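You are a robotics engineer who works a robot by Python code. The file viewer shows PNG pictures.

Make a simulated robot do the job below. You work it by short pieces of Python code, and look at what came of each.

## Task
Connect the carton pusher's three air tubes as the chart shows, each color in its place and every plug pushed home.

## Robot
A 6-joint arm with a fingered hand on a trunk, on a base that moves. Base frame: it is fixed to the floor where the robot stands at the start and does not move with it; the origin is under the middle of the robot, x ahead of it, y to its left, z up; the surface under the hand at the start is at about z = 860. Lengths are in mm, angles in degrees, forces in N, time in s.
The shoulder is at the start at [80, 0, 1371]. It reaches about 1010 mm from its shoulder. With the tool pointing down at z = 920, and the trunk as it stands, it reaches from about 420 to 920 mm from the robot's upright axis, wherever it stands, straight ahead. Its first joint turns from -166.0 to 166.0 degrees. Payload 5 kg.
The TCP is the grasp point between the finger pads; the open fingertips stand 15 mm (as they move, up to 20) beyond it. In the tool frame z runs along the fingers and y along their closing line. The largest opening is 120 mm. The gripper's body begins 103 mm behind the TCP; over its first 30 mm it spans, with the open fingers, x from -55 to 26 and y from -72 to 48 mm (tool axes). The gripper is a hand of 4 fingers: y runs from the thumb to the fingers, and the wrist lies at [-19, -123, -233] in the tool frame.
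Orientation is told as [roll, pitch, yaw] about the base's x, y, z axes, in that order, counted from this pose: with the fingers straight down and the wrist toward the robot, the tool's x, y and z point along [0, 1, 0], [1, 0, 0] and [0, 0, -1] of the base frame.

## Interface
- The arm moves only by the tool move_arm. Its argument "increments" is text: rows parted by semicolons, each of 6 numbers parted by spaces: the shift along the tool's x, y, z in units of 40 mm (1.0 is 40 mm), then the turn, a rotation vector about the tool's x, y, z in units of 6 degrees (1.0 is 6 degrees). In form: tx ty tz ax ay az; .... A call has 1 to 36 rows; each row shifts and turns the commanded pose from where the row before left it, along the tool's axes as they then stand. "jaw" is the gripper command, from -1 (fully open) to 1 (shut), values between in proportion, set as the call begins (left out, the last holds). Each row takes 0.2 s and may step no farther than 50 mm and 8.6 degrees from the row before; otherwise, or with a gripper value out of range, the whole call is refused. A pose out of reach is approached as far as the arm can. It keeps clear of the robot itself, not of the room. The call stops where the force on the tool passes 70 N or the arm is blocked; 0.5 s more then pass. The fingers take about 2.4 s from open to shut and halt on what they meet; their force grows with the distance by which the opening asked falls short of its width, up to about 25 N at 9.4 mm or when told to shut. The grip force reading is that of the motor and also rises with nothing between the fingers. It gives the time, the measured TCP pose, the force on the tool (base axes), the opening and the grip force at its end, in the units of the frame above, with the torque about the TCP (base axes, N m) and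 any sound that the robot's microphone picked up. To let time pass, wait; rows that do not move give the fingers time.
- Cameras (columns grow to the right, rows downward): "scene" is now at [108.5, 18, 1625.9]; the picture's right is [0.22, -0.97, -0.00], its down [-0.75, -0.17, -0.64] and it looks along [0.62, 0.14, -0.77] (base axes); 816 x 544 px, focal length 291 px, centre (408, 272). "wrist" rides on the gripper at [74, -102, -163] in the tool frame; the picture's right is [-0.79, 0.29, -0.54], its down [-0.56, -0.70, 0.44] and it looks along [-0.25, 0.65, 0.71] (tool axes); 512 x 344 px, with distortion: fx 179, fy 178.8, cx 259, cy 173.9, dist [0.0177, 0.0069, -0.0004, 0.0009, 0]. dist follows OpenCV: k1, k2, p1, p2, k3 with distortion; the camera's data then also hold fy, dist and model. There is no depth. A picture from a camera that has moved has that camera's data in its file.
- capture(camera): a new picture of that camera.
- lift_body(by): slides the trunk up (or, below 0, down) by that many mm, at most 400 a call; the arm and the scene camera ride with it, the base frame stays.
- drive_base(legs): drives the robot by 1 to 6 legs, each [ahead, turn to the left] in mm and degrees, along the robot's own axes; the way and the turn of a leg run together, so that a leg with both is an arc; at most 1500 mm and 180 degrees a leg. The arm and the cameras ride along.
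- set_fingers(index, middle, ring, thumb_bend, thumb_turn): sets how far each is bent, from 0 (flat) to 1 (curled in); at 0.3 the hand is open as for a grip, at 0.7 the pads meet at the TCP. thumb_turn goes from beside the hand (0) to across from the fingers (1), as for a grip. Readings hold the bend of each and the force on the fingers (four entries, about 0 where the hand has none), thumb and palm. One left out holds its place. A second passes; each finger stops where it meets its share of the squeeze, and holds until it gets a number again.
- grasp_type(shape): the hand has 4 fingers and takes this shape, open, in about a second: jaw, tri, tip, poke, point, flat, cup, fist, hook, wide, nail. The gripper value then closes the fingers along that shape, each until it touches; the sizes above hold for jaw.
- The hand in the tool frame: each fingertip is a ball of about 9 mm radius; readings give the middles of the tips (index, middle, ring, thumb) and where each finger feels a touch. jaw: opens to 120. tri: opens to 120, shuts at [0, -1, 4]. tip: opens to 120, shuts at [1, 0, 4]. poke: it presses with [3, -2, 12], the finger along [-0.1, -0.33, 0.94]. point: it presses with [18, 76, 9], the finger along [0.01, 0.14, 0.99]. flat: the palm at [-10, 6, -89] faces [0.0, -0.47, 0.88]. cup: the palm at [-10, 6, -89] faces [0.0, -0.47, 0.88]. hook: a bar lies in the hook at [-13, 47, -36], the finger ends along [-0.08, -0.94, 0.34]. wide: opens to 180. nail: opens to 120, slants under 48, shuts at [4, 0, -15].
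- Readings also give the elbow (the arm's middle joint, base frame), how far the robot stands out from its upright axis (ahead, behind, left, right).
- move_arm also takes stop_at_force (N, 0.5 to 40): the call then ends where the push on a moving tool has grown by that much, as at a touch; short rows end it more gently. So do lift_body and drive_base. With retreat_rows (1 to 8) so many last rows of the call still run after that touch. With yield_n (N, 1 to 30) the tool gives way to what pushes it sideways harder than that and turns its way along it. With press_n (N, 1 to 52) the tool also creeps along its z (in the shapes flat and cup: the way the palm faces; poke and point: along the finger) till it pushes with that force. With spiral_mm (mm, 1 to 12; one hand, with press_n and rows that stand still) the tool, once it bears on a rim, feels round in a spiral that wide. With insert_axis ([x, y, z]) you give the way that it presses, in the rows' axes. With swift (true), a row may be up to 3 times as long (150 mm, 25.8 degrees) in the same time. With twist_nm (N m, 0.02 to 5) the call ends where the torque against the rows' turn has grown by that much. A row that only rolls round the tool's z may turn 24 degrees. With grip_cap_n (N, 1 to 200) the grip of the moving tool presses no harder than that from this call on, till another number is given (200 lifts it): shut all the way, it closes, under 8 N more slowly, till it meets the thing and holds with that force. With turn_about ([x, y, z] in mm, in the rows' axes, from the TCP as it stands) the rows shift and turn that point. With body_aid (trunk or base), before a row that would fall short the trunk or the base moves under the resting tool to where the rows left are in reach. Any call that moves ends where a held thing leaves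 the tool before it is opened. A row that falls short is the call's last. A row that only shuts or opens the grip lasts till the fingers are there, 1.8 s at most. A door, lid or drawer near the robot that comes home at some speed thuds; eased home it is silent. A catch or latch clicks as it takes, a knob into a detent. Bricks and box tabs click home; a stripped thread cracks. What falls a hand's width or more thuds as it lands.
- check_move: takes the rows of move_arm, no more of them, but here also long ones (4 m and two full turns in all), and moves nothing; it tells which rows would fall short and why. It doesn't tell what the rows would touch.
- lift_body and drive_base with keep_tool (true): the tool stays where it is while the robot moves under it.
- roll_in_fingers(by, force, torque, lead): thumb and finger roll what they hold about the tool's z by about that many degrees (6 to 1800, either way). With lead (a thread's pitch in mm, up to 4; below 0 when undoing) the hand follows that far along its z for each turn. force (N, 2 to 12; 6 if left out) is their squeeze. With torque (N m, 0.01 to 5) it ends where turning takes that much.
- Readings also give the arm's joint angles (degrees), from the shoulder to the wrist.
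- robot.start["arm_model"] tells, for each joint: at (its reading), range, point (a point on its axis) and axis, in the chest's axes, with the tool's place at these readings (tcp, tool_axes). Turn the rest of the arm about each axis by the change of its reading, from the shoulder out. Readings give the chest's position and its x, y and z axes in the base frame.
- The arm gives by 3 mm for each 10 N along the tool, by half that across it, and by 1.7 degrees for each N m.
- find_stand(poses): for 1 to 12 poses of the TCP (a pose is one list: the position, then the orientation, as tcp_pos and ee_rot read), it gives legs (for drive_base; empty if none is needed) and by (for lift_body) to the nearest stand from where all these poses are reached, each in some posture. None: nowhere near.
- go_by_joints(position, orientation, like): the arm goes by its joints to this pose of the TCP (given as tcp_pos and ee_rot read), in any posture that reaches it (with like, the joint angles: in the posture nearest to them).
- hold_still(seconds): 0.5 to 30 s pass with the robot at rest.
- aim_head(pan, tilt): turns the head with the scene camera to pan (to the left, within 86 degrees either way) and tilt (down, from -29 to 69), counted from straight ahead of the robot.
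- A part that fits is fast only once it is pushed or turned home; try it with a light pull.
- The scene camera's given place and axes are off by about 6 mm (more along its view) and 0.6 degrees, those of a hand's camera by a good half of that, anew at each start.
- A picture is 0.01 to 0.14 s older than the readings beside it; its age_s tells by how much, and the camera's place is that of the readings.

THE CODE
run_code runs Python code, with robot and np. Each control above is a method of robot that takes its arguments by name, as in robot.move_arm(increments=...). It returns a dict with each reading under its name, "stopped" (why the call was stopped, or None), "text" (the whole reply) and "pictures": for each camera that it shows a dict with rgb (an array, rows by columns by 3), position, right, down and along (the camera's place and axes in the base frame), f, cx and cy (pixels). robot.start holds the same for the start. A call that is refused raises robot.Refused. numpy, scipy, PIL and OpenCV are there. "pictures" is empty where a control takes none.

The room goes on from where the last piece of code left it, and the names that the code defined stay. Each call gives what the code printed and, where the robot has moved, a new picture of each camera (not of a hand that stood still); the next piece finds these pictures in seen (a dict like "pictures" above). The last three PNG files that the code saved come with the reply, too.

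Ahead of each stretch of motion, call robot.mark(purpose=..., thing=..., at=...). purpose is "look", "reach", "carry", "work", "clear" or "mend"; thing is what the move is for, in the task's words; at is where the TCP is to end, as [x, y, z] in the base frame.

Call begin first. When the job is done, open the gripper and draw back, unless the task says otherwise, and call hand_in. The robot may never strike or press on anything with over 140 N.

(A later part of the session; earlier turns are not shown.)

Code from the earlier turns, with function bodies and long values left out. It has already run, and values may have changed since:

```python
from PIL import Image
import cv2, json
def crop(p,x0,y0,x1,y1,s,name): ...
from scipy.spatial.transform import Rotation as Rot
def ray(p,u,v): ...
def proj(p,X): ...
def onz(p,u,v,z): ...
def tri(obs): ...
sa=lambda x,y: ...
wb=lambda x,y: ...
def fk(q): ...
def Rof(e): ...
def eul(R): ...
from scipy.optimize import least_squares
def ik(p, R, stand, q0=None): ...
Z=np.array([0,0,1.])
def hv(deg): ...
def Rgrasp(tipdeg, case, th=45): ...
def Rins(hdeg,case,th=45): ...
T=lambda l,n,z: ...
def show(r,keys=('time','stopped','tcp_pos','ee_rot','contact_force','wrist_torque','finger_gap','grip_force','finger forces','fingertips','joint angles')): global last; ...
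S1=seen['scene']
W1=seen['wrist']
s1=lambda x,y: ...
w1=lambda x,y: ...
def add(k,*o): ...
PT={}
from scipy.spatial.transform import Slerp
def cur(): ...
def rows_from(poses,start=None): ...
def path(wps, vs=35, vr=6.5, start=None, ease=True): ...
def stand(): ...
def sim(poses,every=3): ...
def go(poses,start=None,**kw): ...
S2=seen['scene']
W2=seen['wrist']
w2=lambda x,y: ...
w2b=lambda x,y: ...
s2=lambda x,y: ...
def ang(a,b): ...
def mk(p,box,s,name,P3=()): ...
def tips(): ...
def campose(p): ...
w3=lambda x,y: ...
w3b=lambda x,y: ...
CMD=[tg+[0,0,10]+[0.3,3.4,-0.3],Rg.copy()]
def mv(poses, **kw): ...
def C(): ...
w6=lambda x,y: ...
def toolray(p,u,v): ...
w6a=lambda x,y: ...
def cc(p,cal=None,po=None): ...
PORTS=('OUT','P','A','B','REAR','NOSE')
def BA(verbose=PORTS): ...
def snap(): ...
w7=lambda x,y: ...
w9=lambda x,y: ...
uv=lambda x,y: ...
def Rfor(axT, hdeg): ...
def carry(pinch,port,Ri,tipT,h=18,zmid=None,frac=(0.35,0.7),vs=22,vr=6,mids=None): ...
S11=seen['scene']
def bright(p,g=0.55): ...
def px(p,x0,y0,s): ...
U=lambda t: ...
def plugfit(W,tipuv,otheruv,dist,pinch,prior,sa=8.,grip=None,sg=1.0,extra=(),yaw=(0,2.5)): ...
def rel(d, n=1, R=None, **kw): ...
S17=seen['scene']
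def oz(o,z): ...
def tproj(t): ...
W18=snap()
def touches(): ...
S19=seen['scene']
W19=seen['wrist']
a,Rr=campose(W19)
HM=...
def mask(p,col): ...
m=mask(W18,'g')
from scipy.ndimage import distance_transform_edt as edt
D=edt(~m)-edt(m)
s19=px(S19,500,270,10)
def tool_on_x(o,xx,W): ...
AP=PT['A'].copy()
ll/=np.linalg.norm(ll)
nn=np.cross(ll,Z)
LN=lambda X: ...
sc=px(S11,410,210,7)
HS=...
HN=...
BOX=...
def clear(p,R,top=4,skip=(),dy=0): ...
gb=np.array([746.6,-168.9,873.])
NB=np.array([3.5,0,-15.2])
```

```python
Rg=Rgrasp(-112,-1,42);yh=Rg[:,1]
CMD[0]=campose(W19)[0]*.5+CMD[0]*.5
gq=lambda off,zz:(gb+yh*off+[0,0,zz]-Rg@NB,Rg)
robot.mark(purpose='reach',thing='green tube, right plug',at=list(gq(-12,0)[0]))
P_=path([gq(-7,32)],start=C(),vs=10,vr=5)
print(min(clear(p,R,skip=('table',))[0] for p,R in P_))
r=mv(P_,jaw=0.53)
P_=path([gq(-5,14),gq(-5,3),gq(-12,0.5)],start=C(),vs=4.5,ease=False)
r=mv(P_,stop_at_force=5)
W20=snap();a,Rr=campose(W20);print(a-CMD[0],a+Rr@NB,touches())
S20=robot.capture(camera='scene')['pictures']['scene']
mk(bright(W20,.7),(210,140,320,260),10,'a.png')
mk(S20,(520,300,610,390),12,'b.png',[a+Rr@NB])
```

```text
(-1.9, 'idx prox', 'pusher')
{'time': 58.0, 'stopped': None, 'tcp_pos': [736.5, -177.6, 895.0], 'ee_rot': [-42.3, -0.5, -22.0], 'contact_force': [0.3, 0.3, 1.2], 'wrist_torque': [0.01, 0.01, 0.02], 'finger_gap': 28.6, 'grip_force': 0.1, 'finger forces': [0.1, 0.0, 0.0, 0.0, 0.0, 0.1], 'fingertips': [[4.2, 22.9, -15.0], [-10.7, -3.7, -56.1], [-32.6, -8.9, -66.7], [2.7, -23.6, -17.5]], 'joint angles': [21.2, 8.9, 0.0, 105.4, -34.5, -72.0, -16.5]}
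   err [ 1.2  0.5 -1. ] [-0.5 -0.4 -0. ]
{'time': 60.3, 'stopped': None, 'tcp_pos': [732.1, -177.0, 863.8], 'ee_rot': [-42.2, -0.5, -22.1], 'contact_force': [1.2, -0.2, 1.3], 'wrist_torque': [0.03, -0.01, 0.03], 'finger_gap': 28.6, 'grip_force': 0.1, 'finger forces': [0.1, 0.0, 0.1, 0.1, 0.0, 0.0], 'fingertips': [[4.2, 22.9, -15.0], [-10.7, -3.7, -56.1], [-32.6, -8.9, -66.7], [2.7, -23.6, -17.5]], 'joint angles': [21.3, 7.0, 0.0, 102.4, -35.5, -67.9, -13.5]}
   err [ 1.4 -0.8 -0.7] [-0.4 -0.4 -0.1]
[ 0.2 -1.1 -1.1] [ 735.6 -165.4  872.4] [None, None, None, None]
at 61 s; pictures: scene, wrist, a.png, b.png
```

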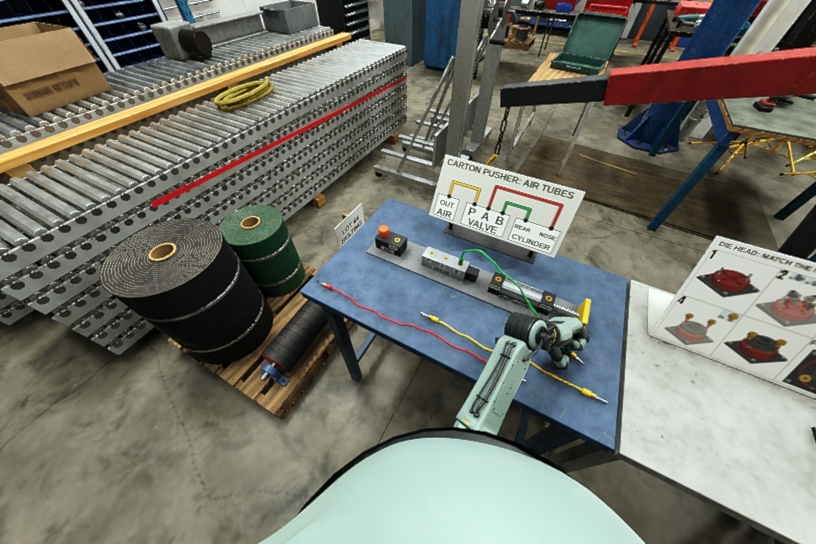

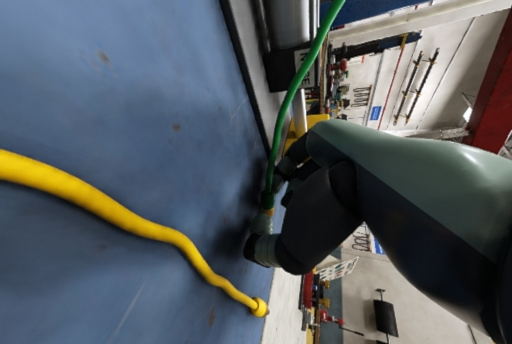

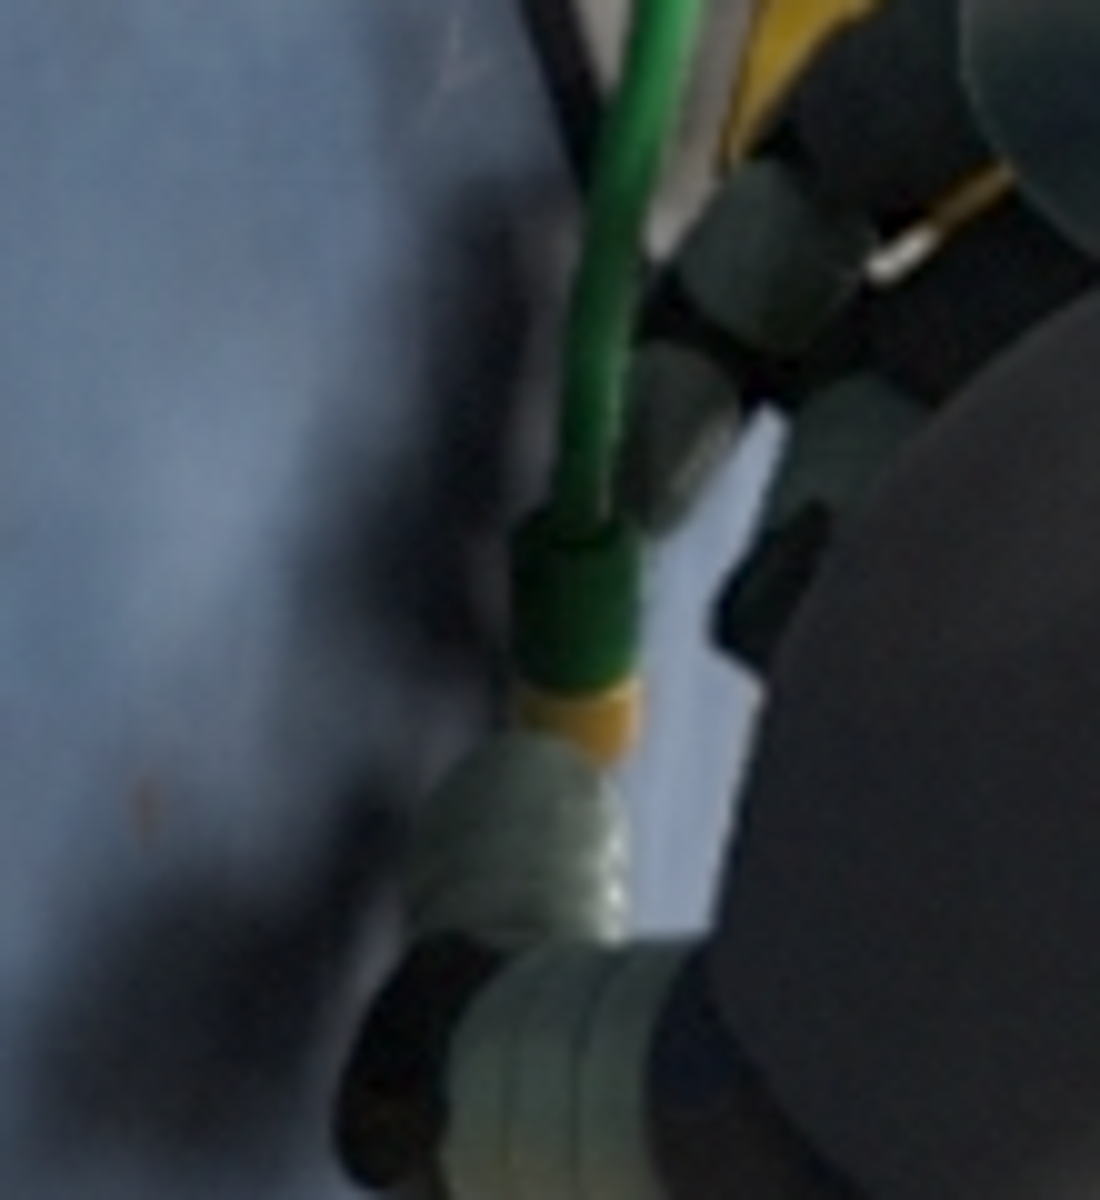

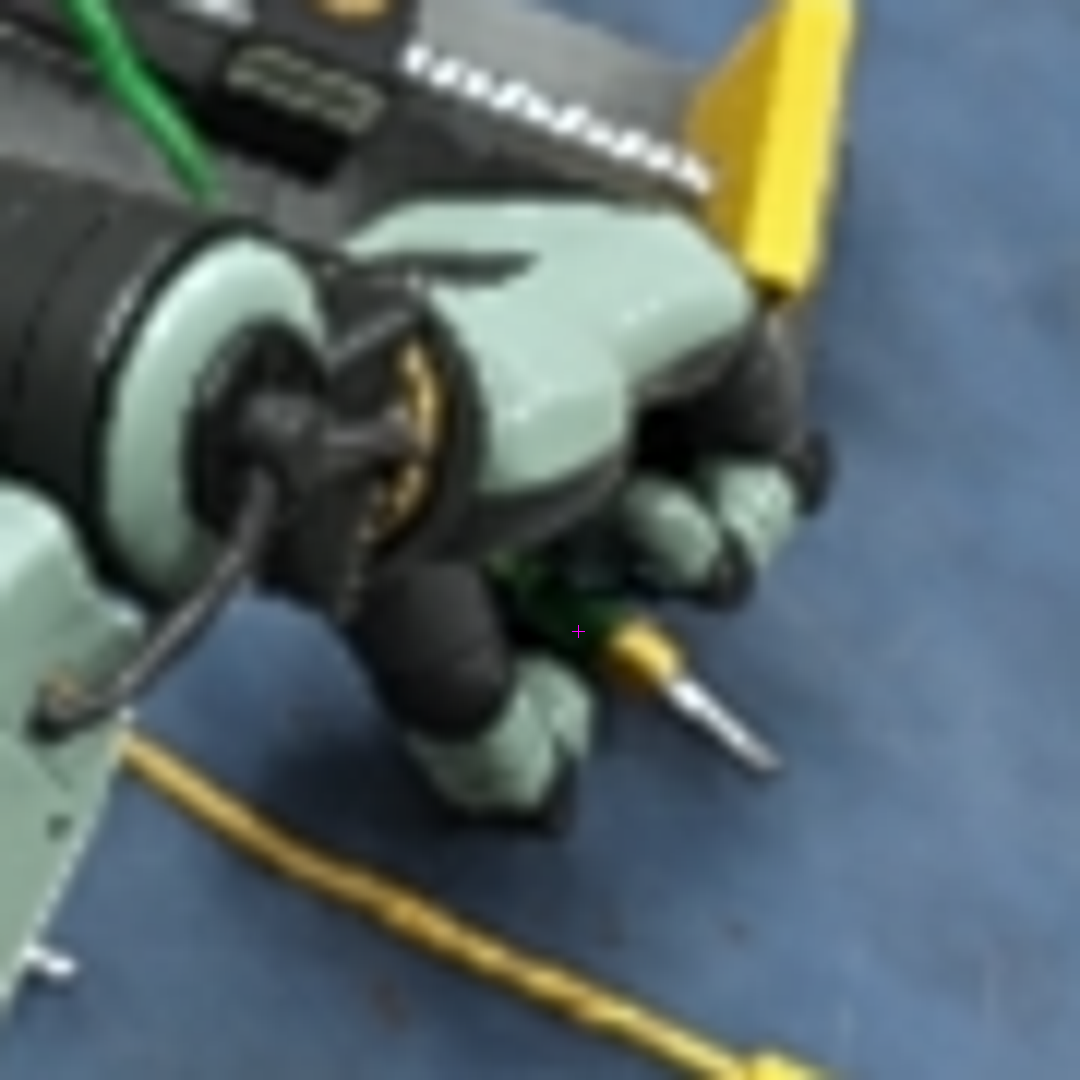

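```python
w20=px(W20,210,140,10);s20=px(S20,520,300,12)
def T2(*o): return tri([(cc(x[0]),x[1],x[2]) for x in o])
col,e=T2(w20(580,700),s20(645,655));print('collar',col,e)
tp=oz(s20(775,766),864.5);print('tip',tp,np.linalg.norm(tp-col))
u=(tp-col)/np.linalg.norm(tp-col);print('az',np.degrees(np.arctan2(u[1],u[0])),'pitch',np.degrees(np.arcsin(u[2])))
bc=tp-u*51;print('body',bc,'tool',Rr.T@(bc-a),'pinch',a+Rr@NB,'axis in tool',Rr.T@u)
mk(bright(W20,.7),(210,140,320,260),10,'a.png',[tp-u*d for d in (0,30,42,51,60)]+tips())
```

```text
collar [ 733.7 -180.4  869.8] [0.5 0.5]
tip [ 716.3 -207.6  864.5] 32.7077510333183
az -122.64553611153268 pitch -9.271738246318733
body [ 743.4 -165.2  872.7] tool [  5.6   7.2 -17.5] pinch [ 735.6 -165.4  872.4] axis in tool [-0.6 -0.2  0.8]
at 61 s; pictures: a.png
```

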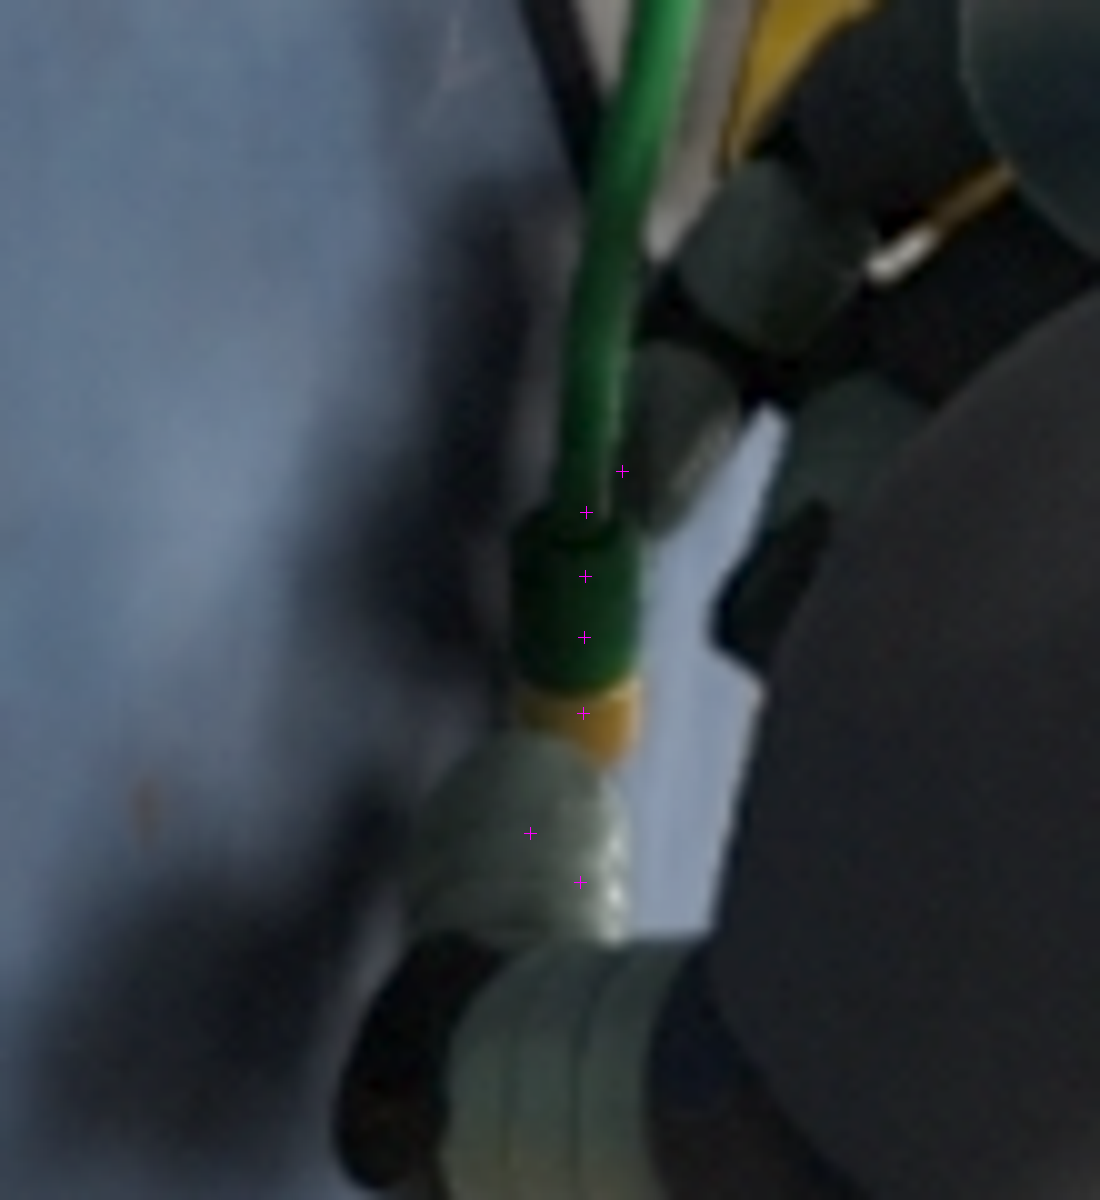

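```python
p,R=C();p=p+[0.2,0.5,-0.6]
r=mv([(p,R)]*5,jaw=1.0,grip_cap_n=6);print(touches())
r=mv([(p,R)]*4,jaw=1.0,grip_cap_n=200);print(touches())
W21=snap();a,Rr=campose(W21);print(a-CMD[0],a+Rr@NB,touches())
S21=robot.capture(camera='scene')['pictures']['scene']
mk(bright(W21,.6),(210,140,320,260),10,'a.png')
mk(bright(S21,.7),(520,300,610,390),12,'b.png',[a+Rr@NB])
```

```text
{'time': 62.8, 'stopped': None, 'tcp_pos': [733.3, -177.8, 863.6], 'ee_rot': [-42.2, -0.5, -22.1], 'contact_force': [-0.4, 0.2, 0.7], 'wrist_torque': [-0.02, -0.02, 0.01], 'finger_gap': 8.8, 'grip_force': 5.6, 'finger forces': [5.0, 0.0, 0.0, 0.0, 5.1, 0.0], 'fingertips': [[4.3, 12.5, -15.0], [-11.3, -3.1, -68.1], [-33.2, -7.1, -75.2], [3.4, -17.0, -17.6]], 'joint angles': [21.2, 7.2, 0.0, 102.2, -35.6, -68.0, -13.4]}
   err [ 2.4 -2.1 -0.3] [-0.4 -0.4 -0.1]
[[6.0, 4.2, -13.9], None, None, [4.1, -10.4, -15.8]]
{'time': 63.6, 'stopped': None, 'tcp_pos': [733.4, -177.8, 863.4], 'ee_rot': [-42.2, -0.5, -22.1], 'contact_force': [-0.1, 0.3, 0.2], 'wrist_torque': [-0.02, 0.0, -0.01], 'finger_gap': 7.1, 'grip_force': 25.0, 'finger forces': [23.5, 0.0, 0.1, 0.1, 23.6, 0.1], 'fingertips': [[4.7, 12.7, -13.8], [-10.7, -2.1, -69.0], [-32.9, -5.0, -77.4], [1.9, -15.9, -16.8]], 'joint angles': [21.2, 7.2, 0.0, 102.2, -35.6, -68.0, -13.4]}
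   err [ 2.5 -2.1 -0.5] [-0.4 -0.4 -0.1]
[[2.0, 4.8, -10.0], None, None, [0.6, -8.9, -10.1]]
[ 1.1 -0.9  0.9] [ 736.8 -164.7  873.8] [[2.0, 4.8, -10.0], None, None, [0.6, -8.9, -10.1]]
at 64 s; pictures: scene, wrist, a.png, b.png
```

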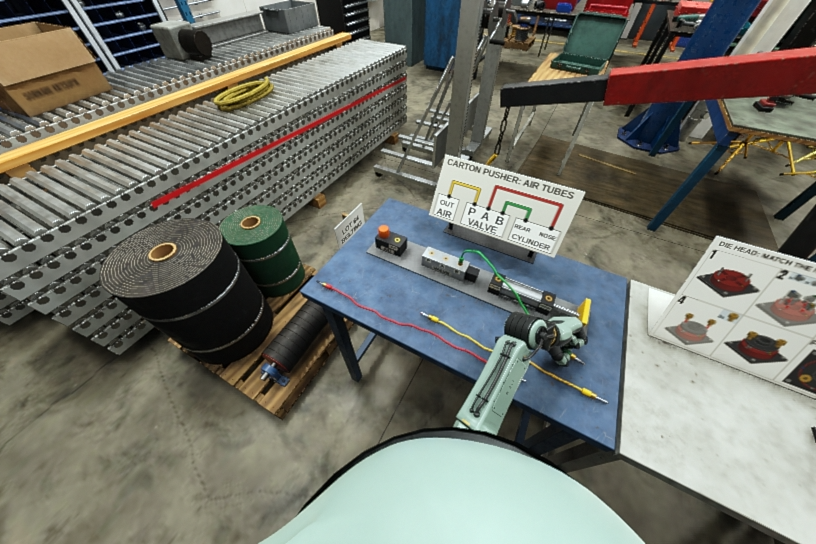

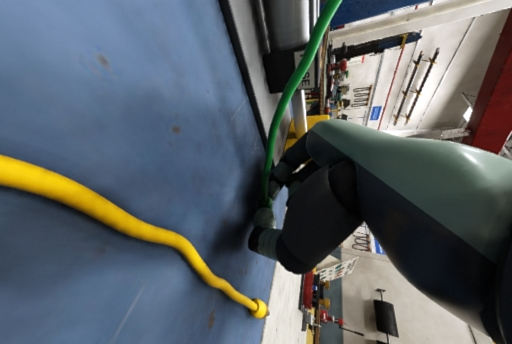

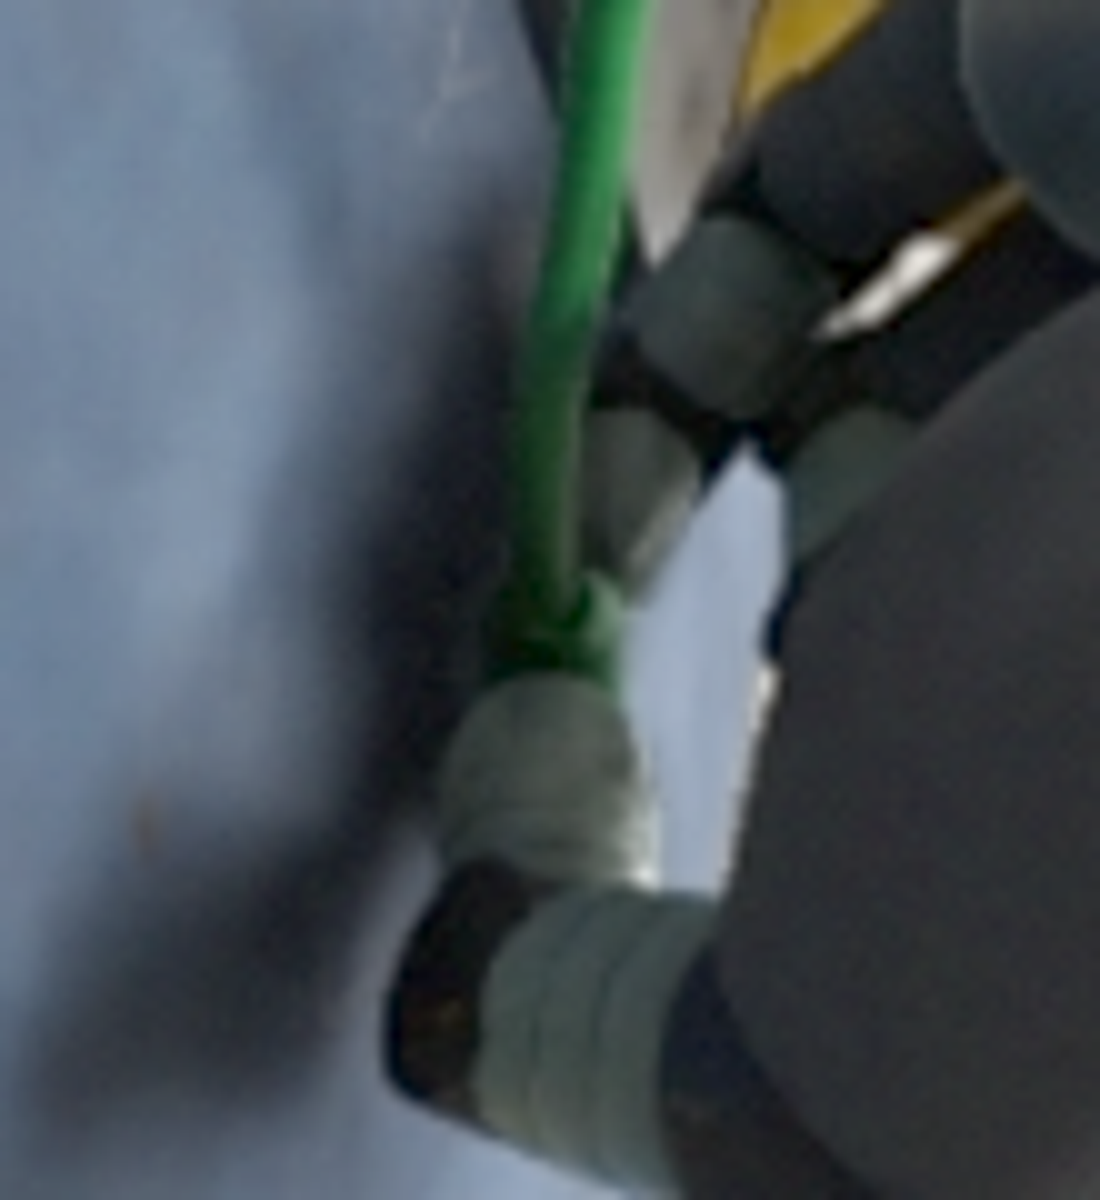

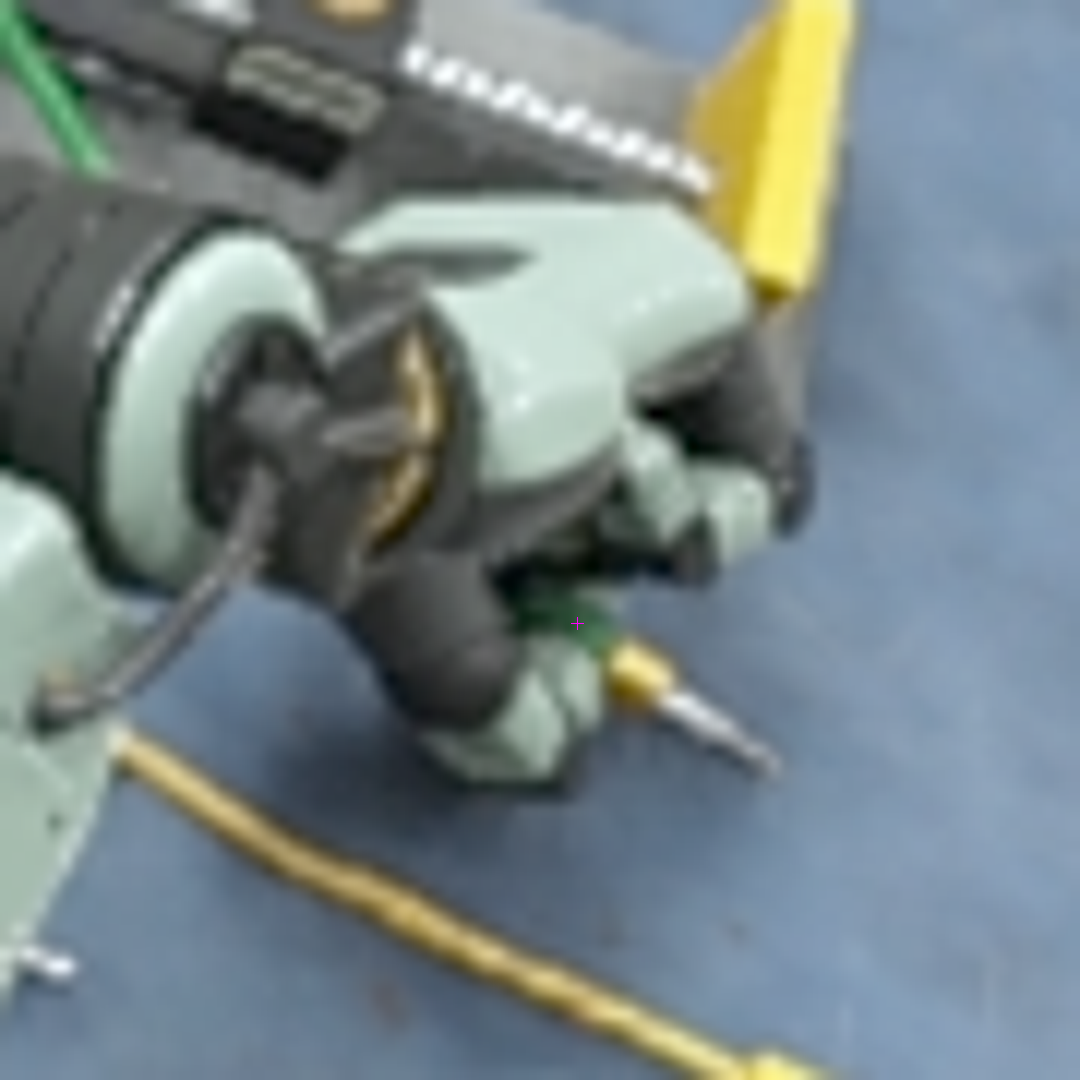

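```python
s21=px(S21,520,300,12);w21=px(W21,210,140,10)
a,Rr=campose(W21)
def plugfit2(W,obs,pinch,prior,sa=20,yaw=(0,5),tipz=None,sp=1.0):
    # obs: list of ((pic,u,v),distance behind tip,sigma)
    a,Rr=campose(W)
    def f(x):
        u=x[3:]/np.linalg.norm(x[3:]);t=x[:3];d=pinch-t
        res=[(d-(d@u)*u)/sp,[np.linalg.norm(x[3:])-1],(u-prior)/np.radians(sa),[(np.degrees(u[1])-yaw[0])/yaw[1]]]
        for (p2,uu,vv),dd,s_ in obs: res.append((proj(cc(p2),a+Rr@(t-u*dd))-[uu,vv])/s_)
        if tipz: res.append([((a+Rr@t)[2]-tipz[0])/tipz[1]])
        return np.concatenate(res)
    s=least_squares(f,np.r_[pinch+50*prior,prior]);u=s.x[3:]/np.linalg.norm(s.x[3:])
    sd=np.sqrt(np.diag(np.linalg.inv(s.jac.T@s.jac)))
    with np.printoptions(precision=2): print('tip',s.x[:3],'sd',sd[:3],'axis',u,'theta',np.degrees(np.arctan2(u[2],abs(u[0]))).round(1),'yaw',np.degrees(np.arcsin(u[1])).round(1),'grip at',((s.x[:3]-pinch)@u).round(1),'cost',round(s.cost,2),'| base tip',a+Rr@s.x[:3],'axis',Rr@u)
    return s.x[:3],u
pinch=np.array([3.4,-1.8,-15.0])
pri=np.array([-np.cos(np.radians(51)),0,np.sin(np.radians(51))])
tipT,axT=plugfit2(W21,[(s21(778,770),0,.4),(s21(640,672),36,.4),(w21(550,605),60,1.2)],pinch,pri,tipz=(864,1.5))
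def Rfor(axT,hdeg):
    zt=np.array([0,0,1.]);h=zt-(zt@axT)*axT;h/=np.linalg.norm(h)
    A=np.array([axT,h,np.cross(axT,h)]).T;B=np.array([-Z,hv(hdeg),np.cross(-Z,hv(hdeg))]).T
    return B@A.T
Ri=Rfor(axT,76);pe=PT['REAR']+[0,0,14]-Ri@tipT
print(clear(pe-[0,0,47],Ri,dy=-8))
CMD[0]=a*.6+CMD[0]*.4
p,R=C();c0=p+R@pinch;c1=pe+Ri@pinch
SL=Slerp([0,1],Rot.from_matrix([R,Ri]))
lean=lambda d:Rot.from_rotvec(ll*np.radians(d)).as_matrix()
print('lean check',lean(10)@Z@nn)
def wp(c,Rm): return (np.array(c)-Rm@pinch,Rm)
W_=[wp(c0+[-2,3,14],SL(.02).as_matrix()),wp(c0+[8,22,70],SL(.3).as_matrix()),wp([830,-75,1000],lean(8)@SL(.68).as_matrix()),wp(c1+[-10,-30,14],lean(8)@SL(.95).as_matrix()),(pe,Ri)]
P_=path(W_,start=C(),vs=22,vr=6)
print(min(clear(p,R,dy=-8,skip=('table',))[0] for p,R in P_),len(P_));print(np.array([LN(p+R@tipT) for p,R in P_]));sim(P_,4)
```

```text
tip [-26.18  -2.21  25.87] sd [0.93 1.41 1.17] axis [-0.59 -0.01  0.8 ] theta 53.6 yaw -0.5 grip at 50.4 cost 2.32 | base tip [ 716.11 -209.88  863.37] axis [-0.38 -0.91 -0.2 ]
[(5.7, 'th tip', 'rear'), (6.0, 'ring mid', 'barrel'), (8.8, 'idx tip', 'rear'), (10.0, 'mid mid', 'rear')]
lean check 0.17364817766693033
(15.4, 'mid prox', 'pusher') 19
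[[-461.9 -125.   872.6]
 [-456.4 -125.6  885.9]
 [-449.8 -124.2  896.7]
 [-441.7 -121.8  906. ]
 [-432.1 -119.   914.1]
 [-419.6 -114.2  923.1]
 [-403.7 -105.2  932.7]
 [-385.2  -93.7  941.9]
 [-365.1  -80.9  949.3]
 [-344.4  -68.4  954. ]
 [-324.   -57.6  954.8]
 [-303.9  -47.2  953.3]
 [-282.7  -36.3  951.9]
 [-260.9  -25.8  950.6]
 [-238.9  -16.8  949.2]
 [-217.   -10.1  947.9]
 [-196.    -4.4  943.5]
 [-181.2   -1.2  936.1]
 [-174.8   -0.1  932.8]]
0 [ 729.8 -173.9  875.1] [ 21.8   7.5 104.7 -33.2 -70.6 -15.7] 0.0 elb [362.9 125.2 971.6] wr [ 667.2   -0.5 1064.2]
4 [ 741.4 -149.9  930.3] [ 30.   14.  113.4  -7.7 -88.4 -20.1] 0.0 elb [395.5  90.9 984.5] wr [ 648.2  -58.5 1159.9]
8 [ 795.9 -103.5  975.4] [  31.1   26.1  106.     8.3 -102.5   -9.7] 0.0 elb [ 460.5   47.8 1021.6] wr [ 697.3  -98.4 1220.4]
12 [859.9 -45.7 984.3] [  29.7   31.8   94.3   22.9 -100.     1.8] 0.0 elb [ 492.    35.1 1044.5] wr [ 748.6 -115.  1213.6]
16 [909.8  20.9 979.3] [ 27.   30.3  88.8  34.8 -88.5   7.7] 0.0 elb [ 490.3   49.3 1038.4] wr [ 770.1  -97.1 1169.9]
18 [916.5  39.4 969.2] [ 26.1  26.8  90.2  37.4 -82.    5.7] 0.0 elb [ 473.5   62.1 1024.3] wr [ 759.8  -81.7 1144. ]
at 64 s; pictures: none, as the robot has not moved
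```

```python
robot.mark(purpose='carry',thing='green tube, right plug to port REAR',at=list(pe))
r=mv(P_)
W22=snap();a,Rr=campose(W22);print(a-CMD[0],a+Rr@tipT-PT['REAR'],touches())
S22=robot.capture(camera='scene')['pictures']['scene']
mk(bright(W22,.6),(210,140,320,260),10,'a.png',[a+Rr@(tipT-axT*d) for d in (0,60,75)]+[PT['REAR']])
mk(bright(S22,.8),(430,200,570,330),9,'b.png',[a+Rr@tipT,PT['REAR']])
```

```text
{'time': 67.8, 'stopped': None, 'tcp_pos': [917.0, 40.2, 966.7], 'ee_rot': [36.4, -0.8, -13.1], 'contact_force': [-0.8, -0.1, -0.4], 'wrist_torque': [0.01, -0.01, 0.0], 'finger_gap': 6.1, 'grip_force': 24.6, 'finger forces': [21.4, 0.1, 0.0, 0.0, 21.3, 0.0], 'fingertips': [[3.8, 11.5, -14.4], [-10.9, -2.2, -69.6], [-32.7, -4.6, -78.1], [3.9, -16.9, -16.1]], 'joint angles': [25.8, 26.5, 0.0, 90.1, 37.5, -81.5, 5.3]}
   err [ 0.5  0.8 -2.5] [-0.1 -0.3  0.2]
[-0.1  1.4 -3.5] [ 0.1  1.3 10.5] [[2.5, 5.2, -9.8], None, None, [2.3, -10.4, -9.9]]
at 68 s; pictures: scene, wrist, a.png, b.png
```

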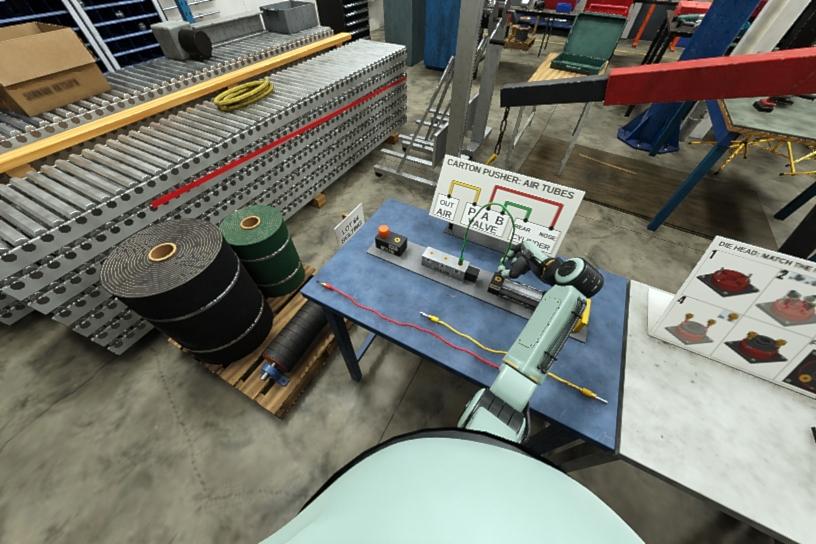

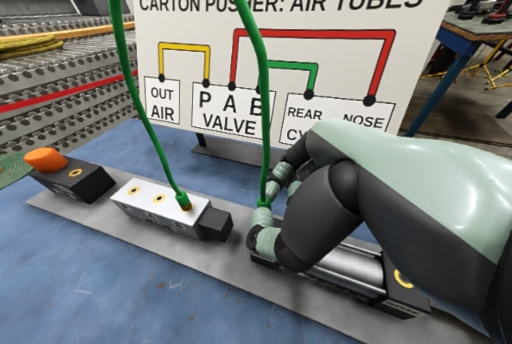

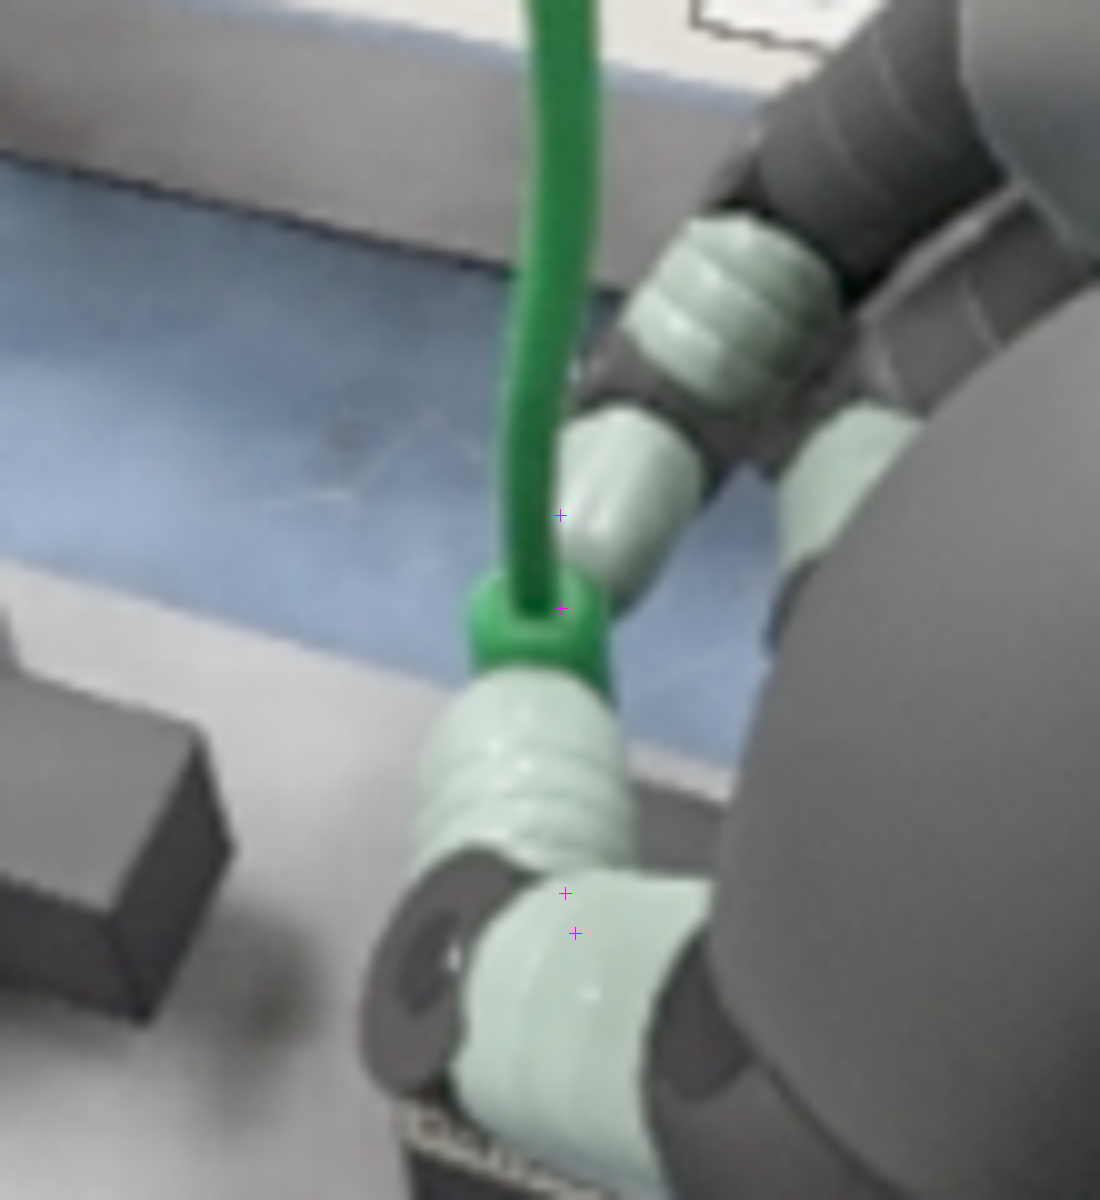

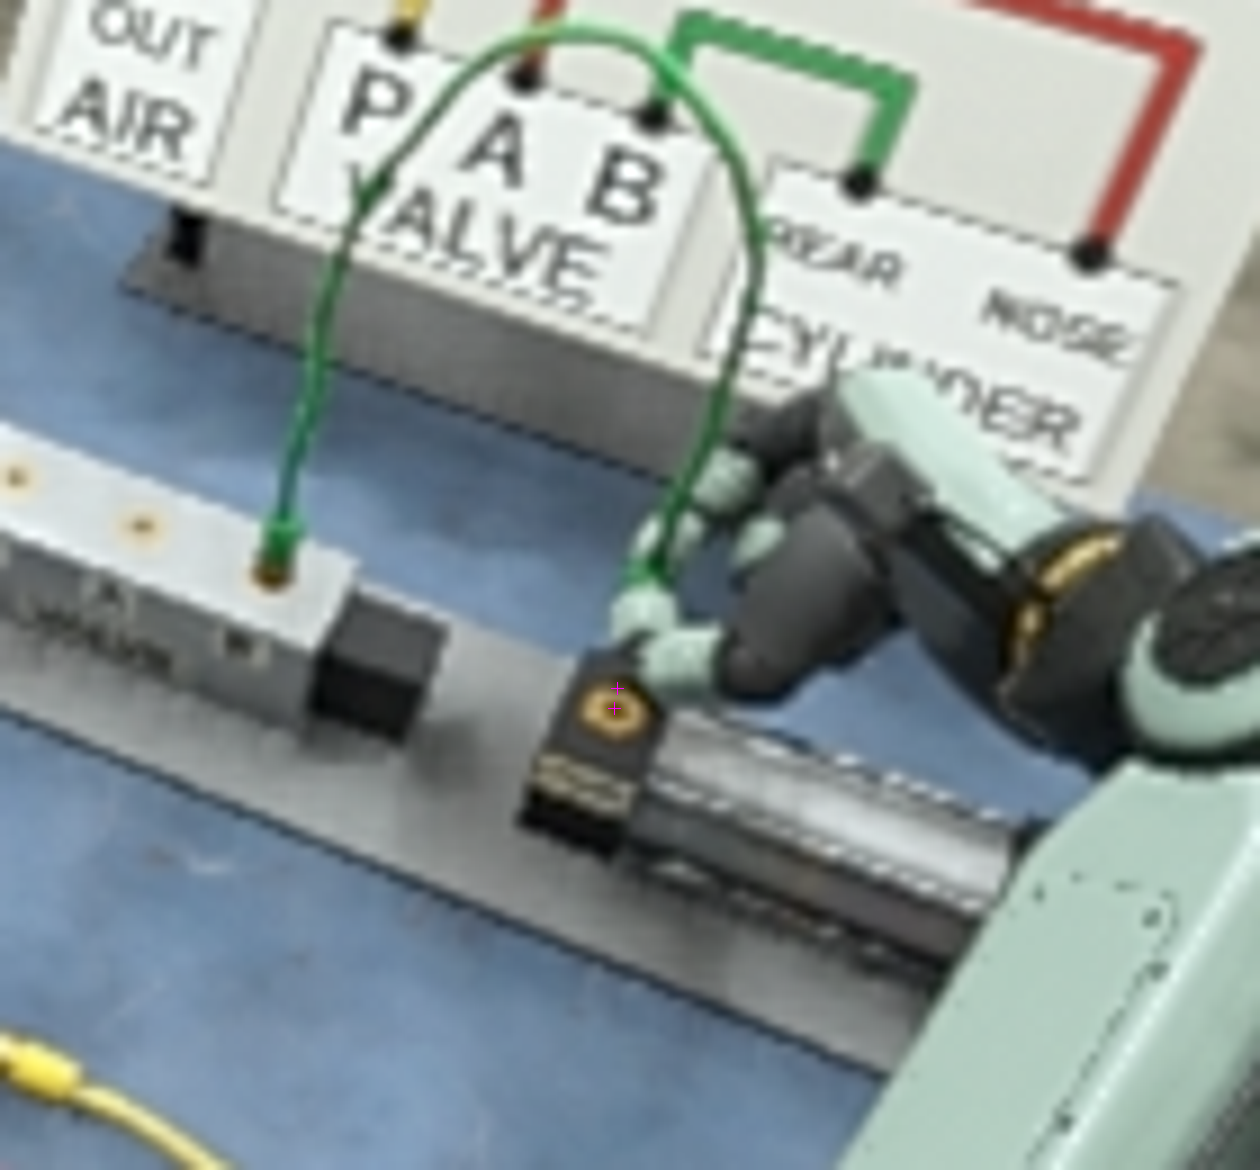

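```python
def avg(cam,n=4):
    ps=[robot.capture(camera=cam)['pictures'][cam] for _ in range(n)]
    q=dict(ps[-1]);q['rgb']=np.mean([p['rgb'].astype(float) for p in ps],0).round().astype(np.uint8);return q
S22=avg('scene');W22=avg('wrist',3);a,Rr=campose(W22)
mk(bright(S22,.7),(485,252,520,292),30,'a.png')
def side(ps,box,s,name,g=.6):
    x0,y0,x1,y1=box
    ims=[np.array(Image.fromarray(bright(p,gg)['rgb']).crop(box).resize(((x1-x0)*s,(y1-y0)*s),Image.BICUBIC)) for p,gg in ps]
    Image.fromarray(np.hstack(ims)).save(name)
side([(W21,.45),(W22,.9)],(250,175,285,220),20,'b.png')
mk(W22,(100,165,240,250),9,'c.png',[PT[k] for k in('P','A','B')])
print(last['fingertips'])
```

```text
[[3.8, 11.5, -14.4], [-10.9, -2.2, -69.6], [-32.7, -4.6, -78.1], [3.9, -16.9, -16.1]]
at 68 s; pictures: a.png, b.png, c.png
```

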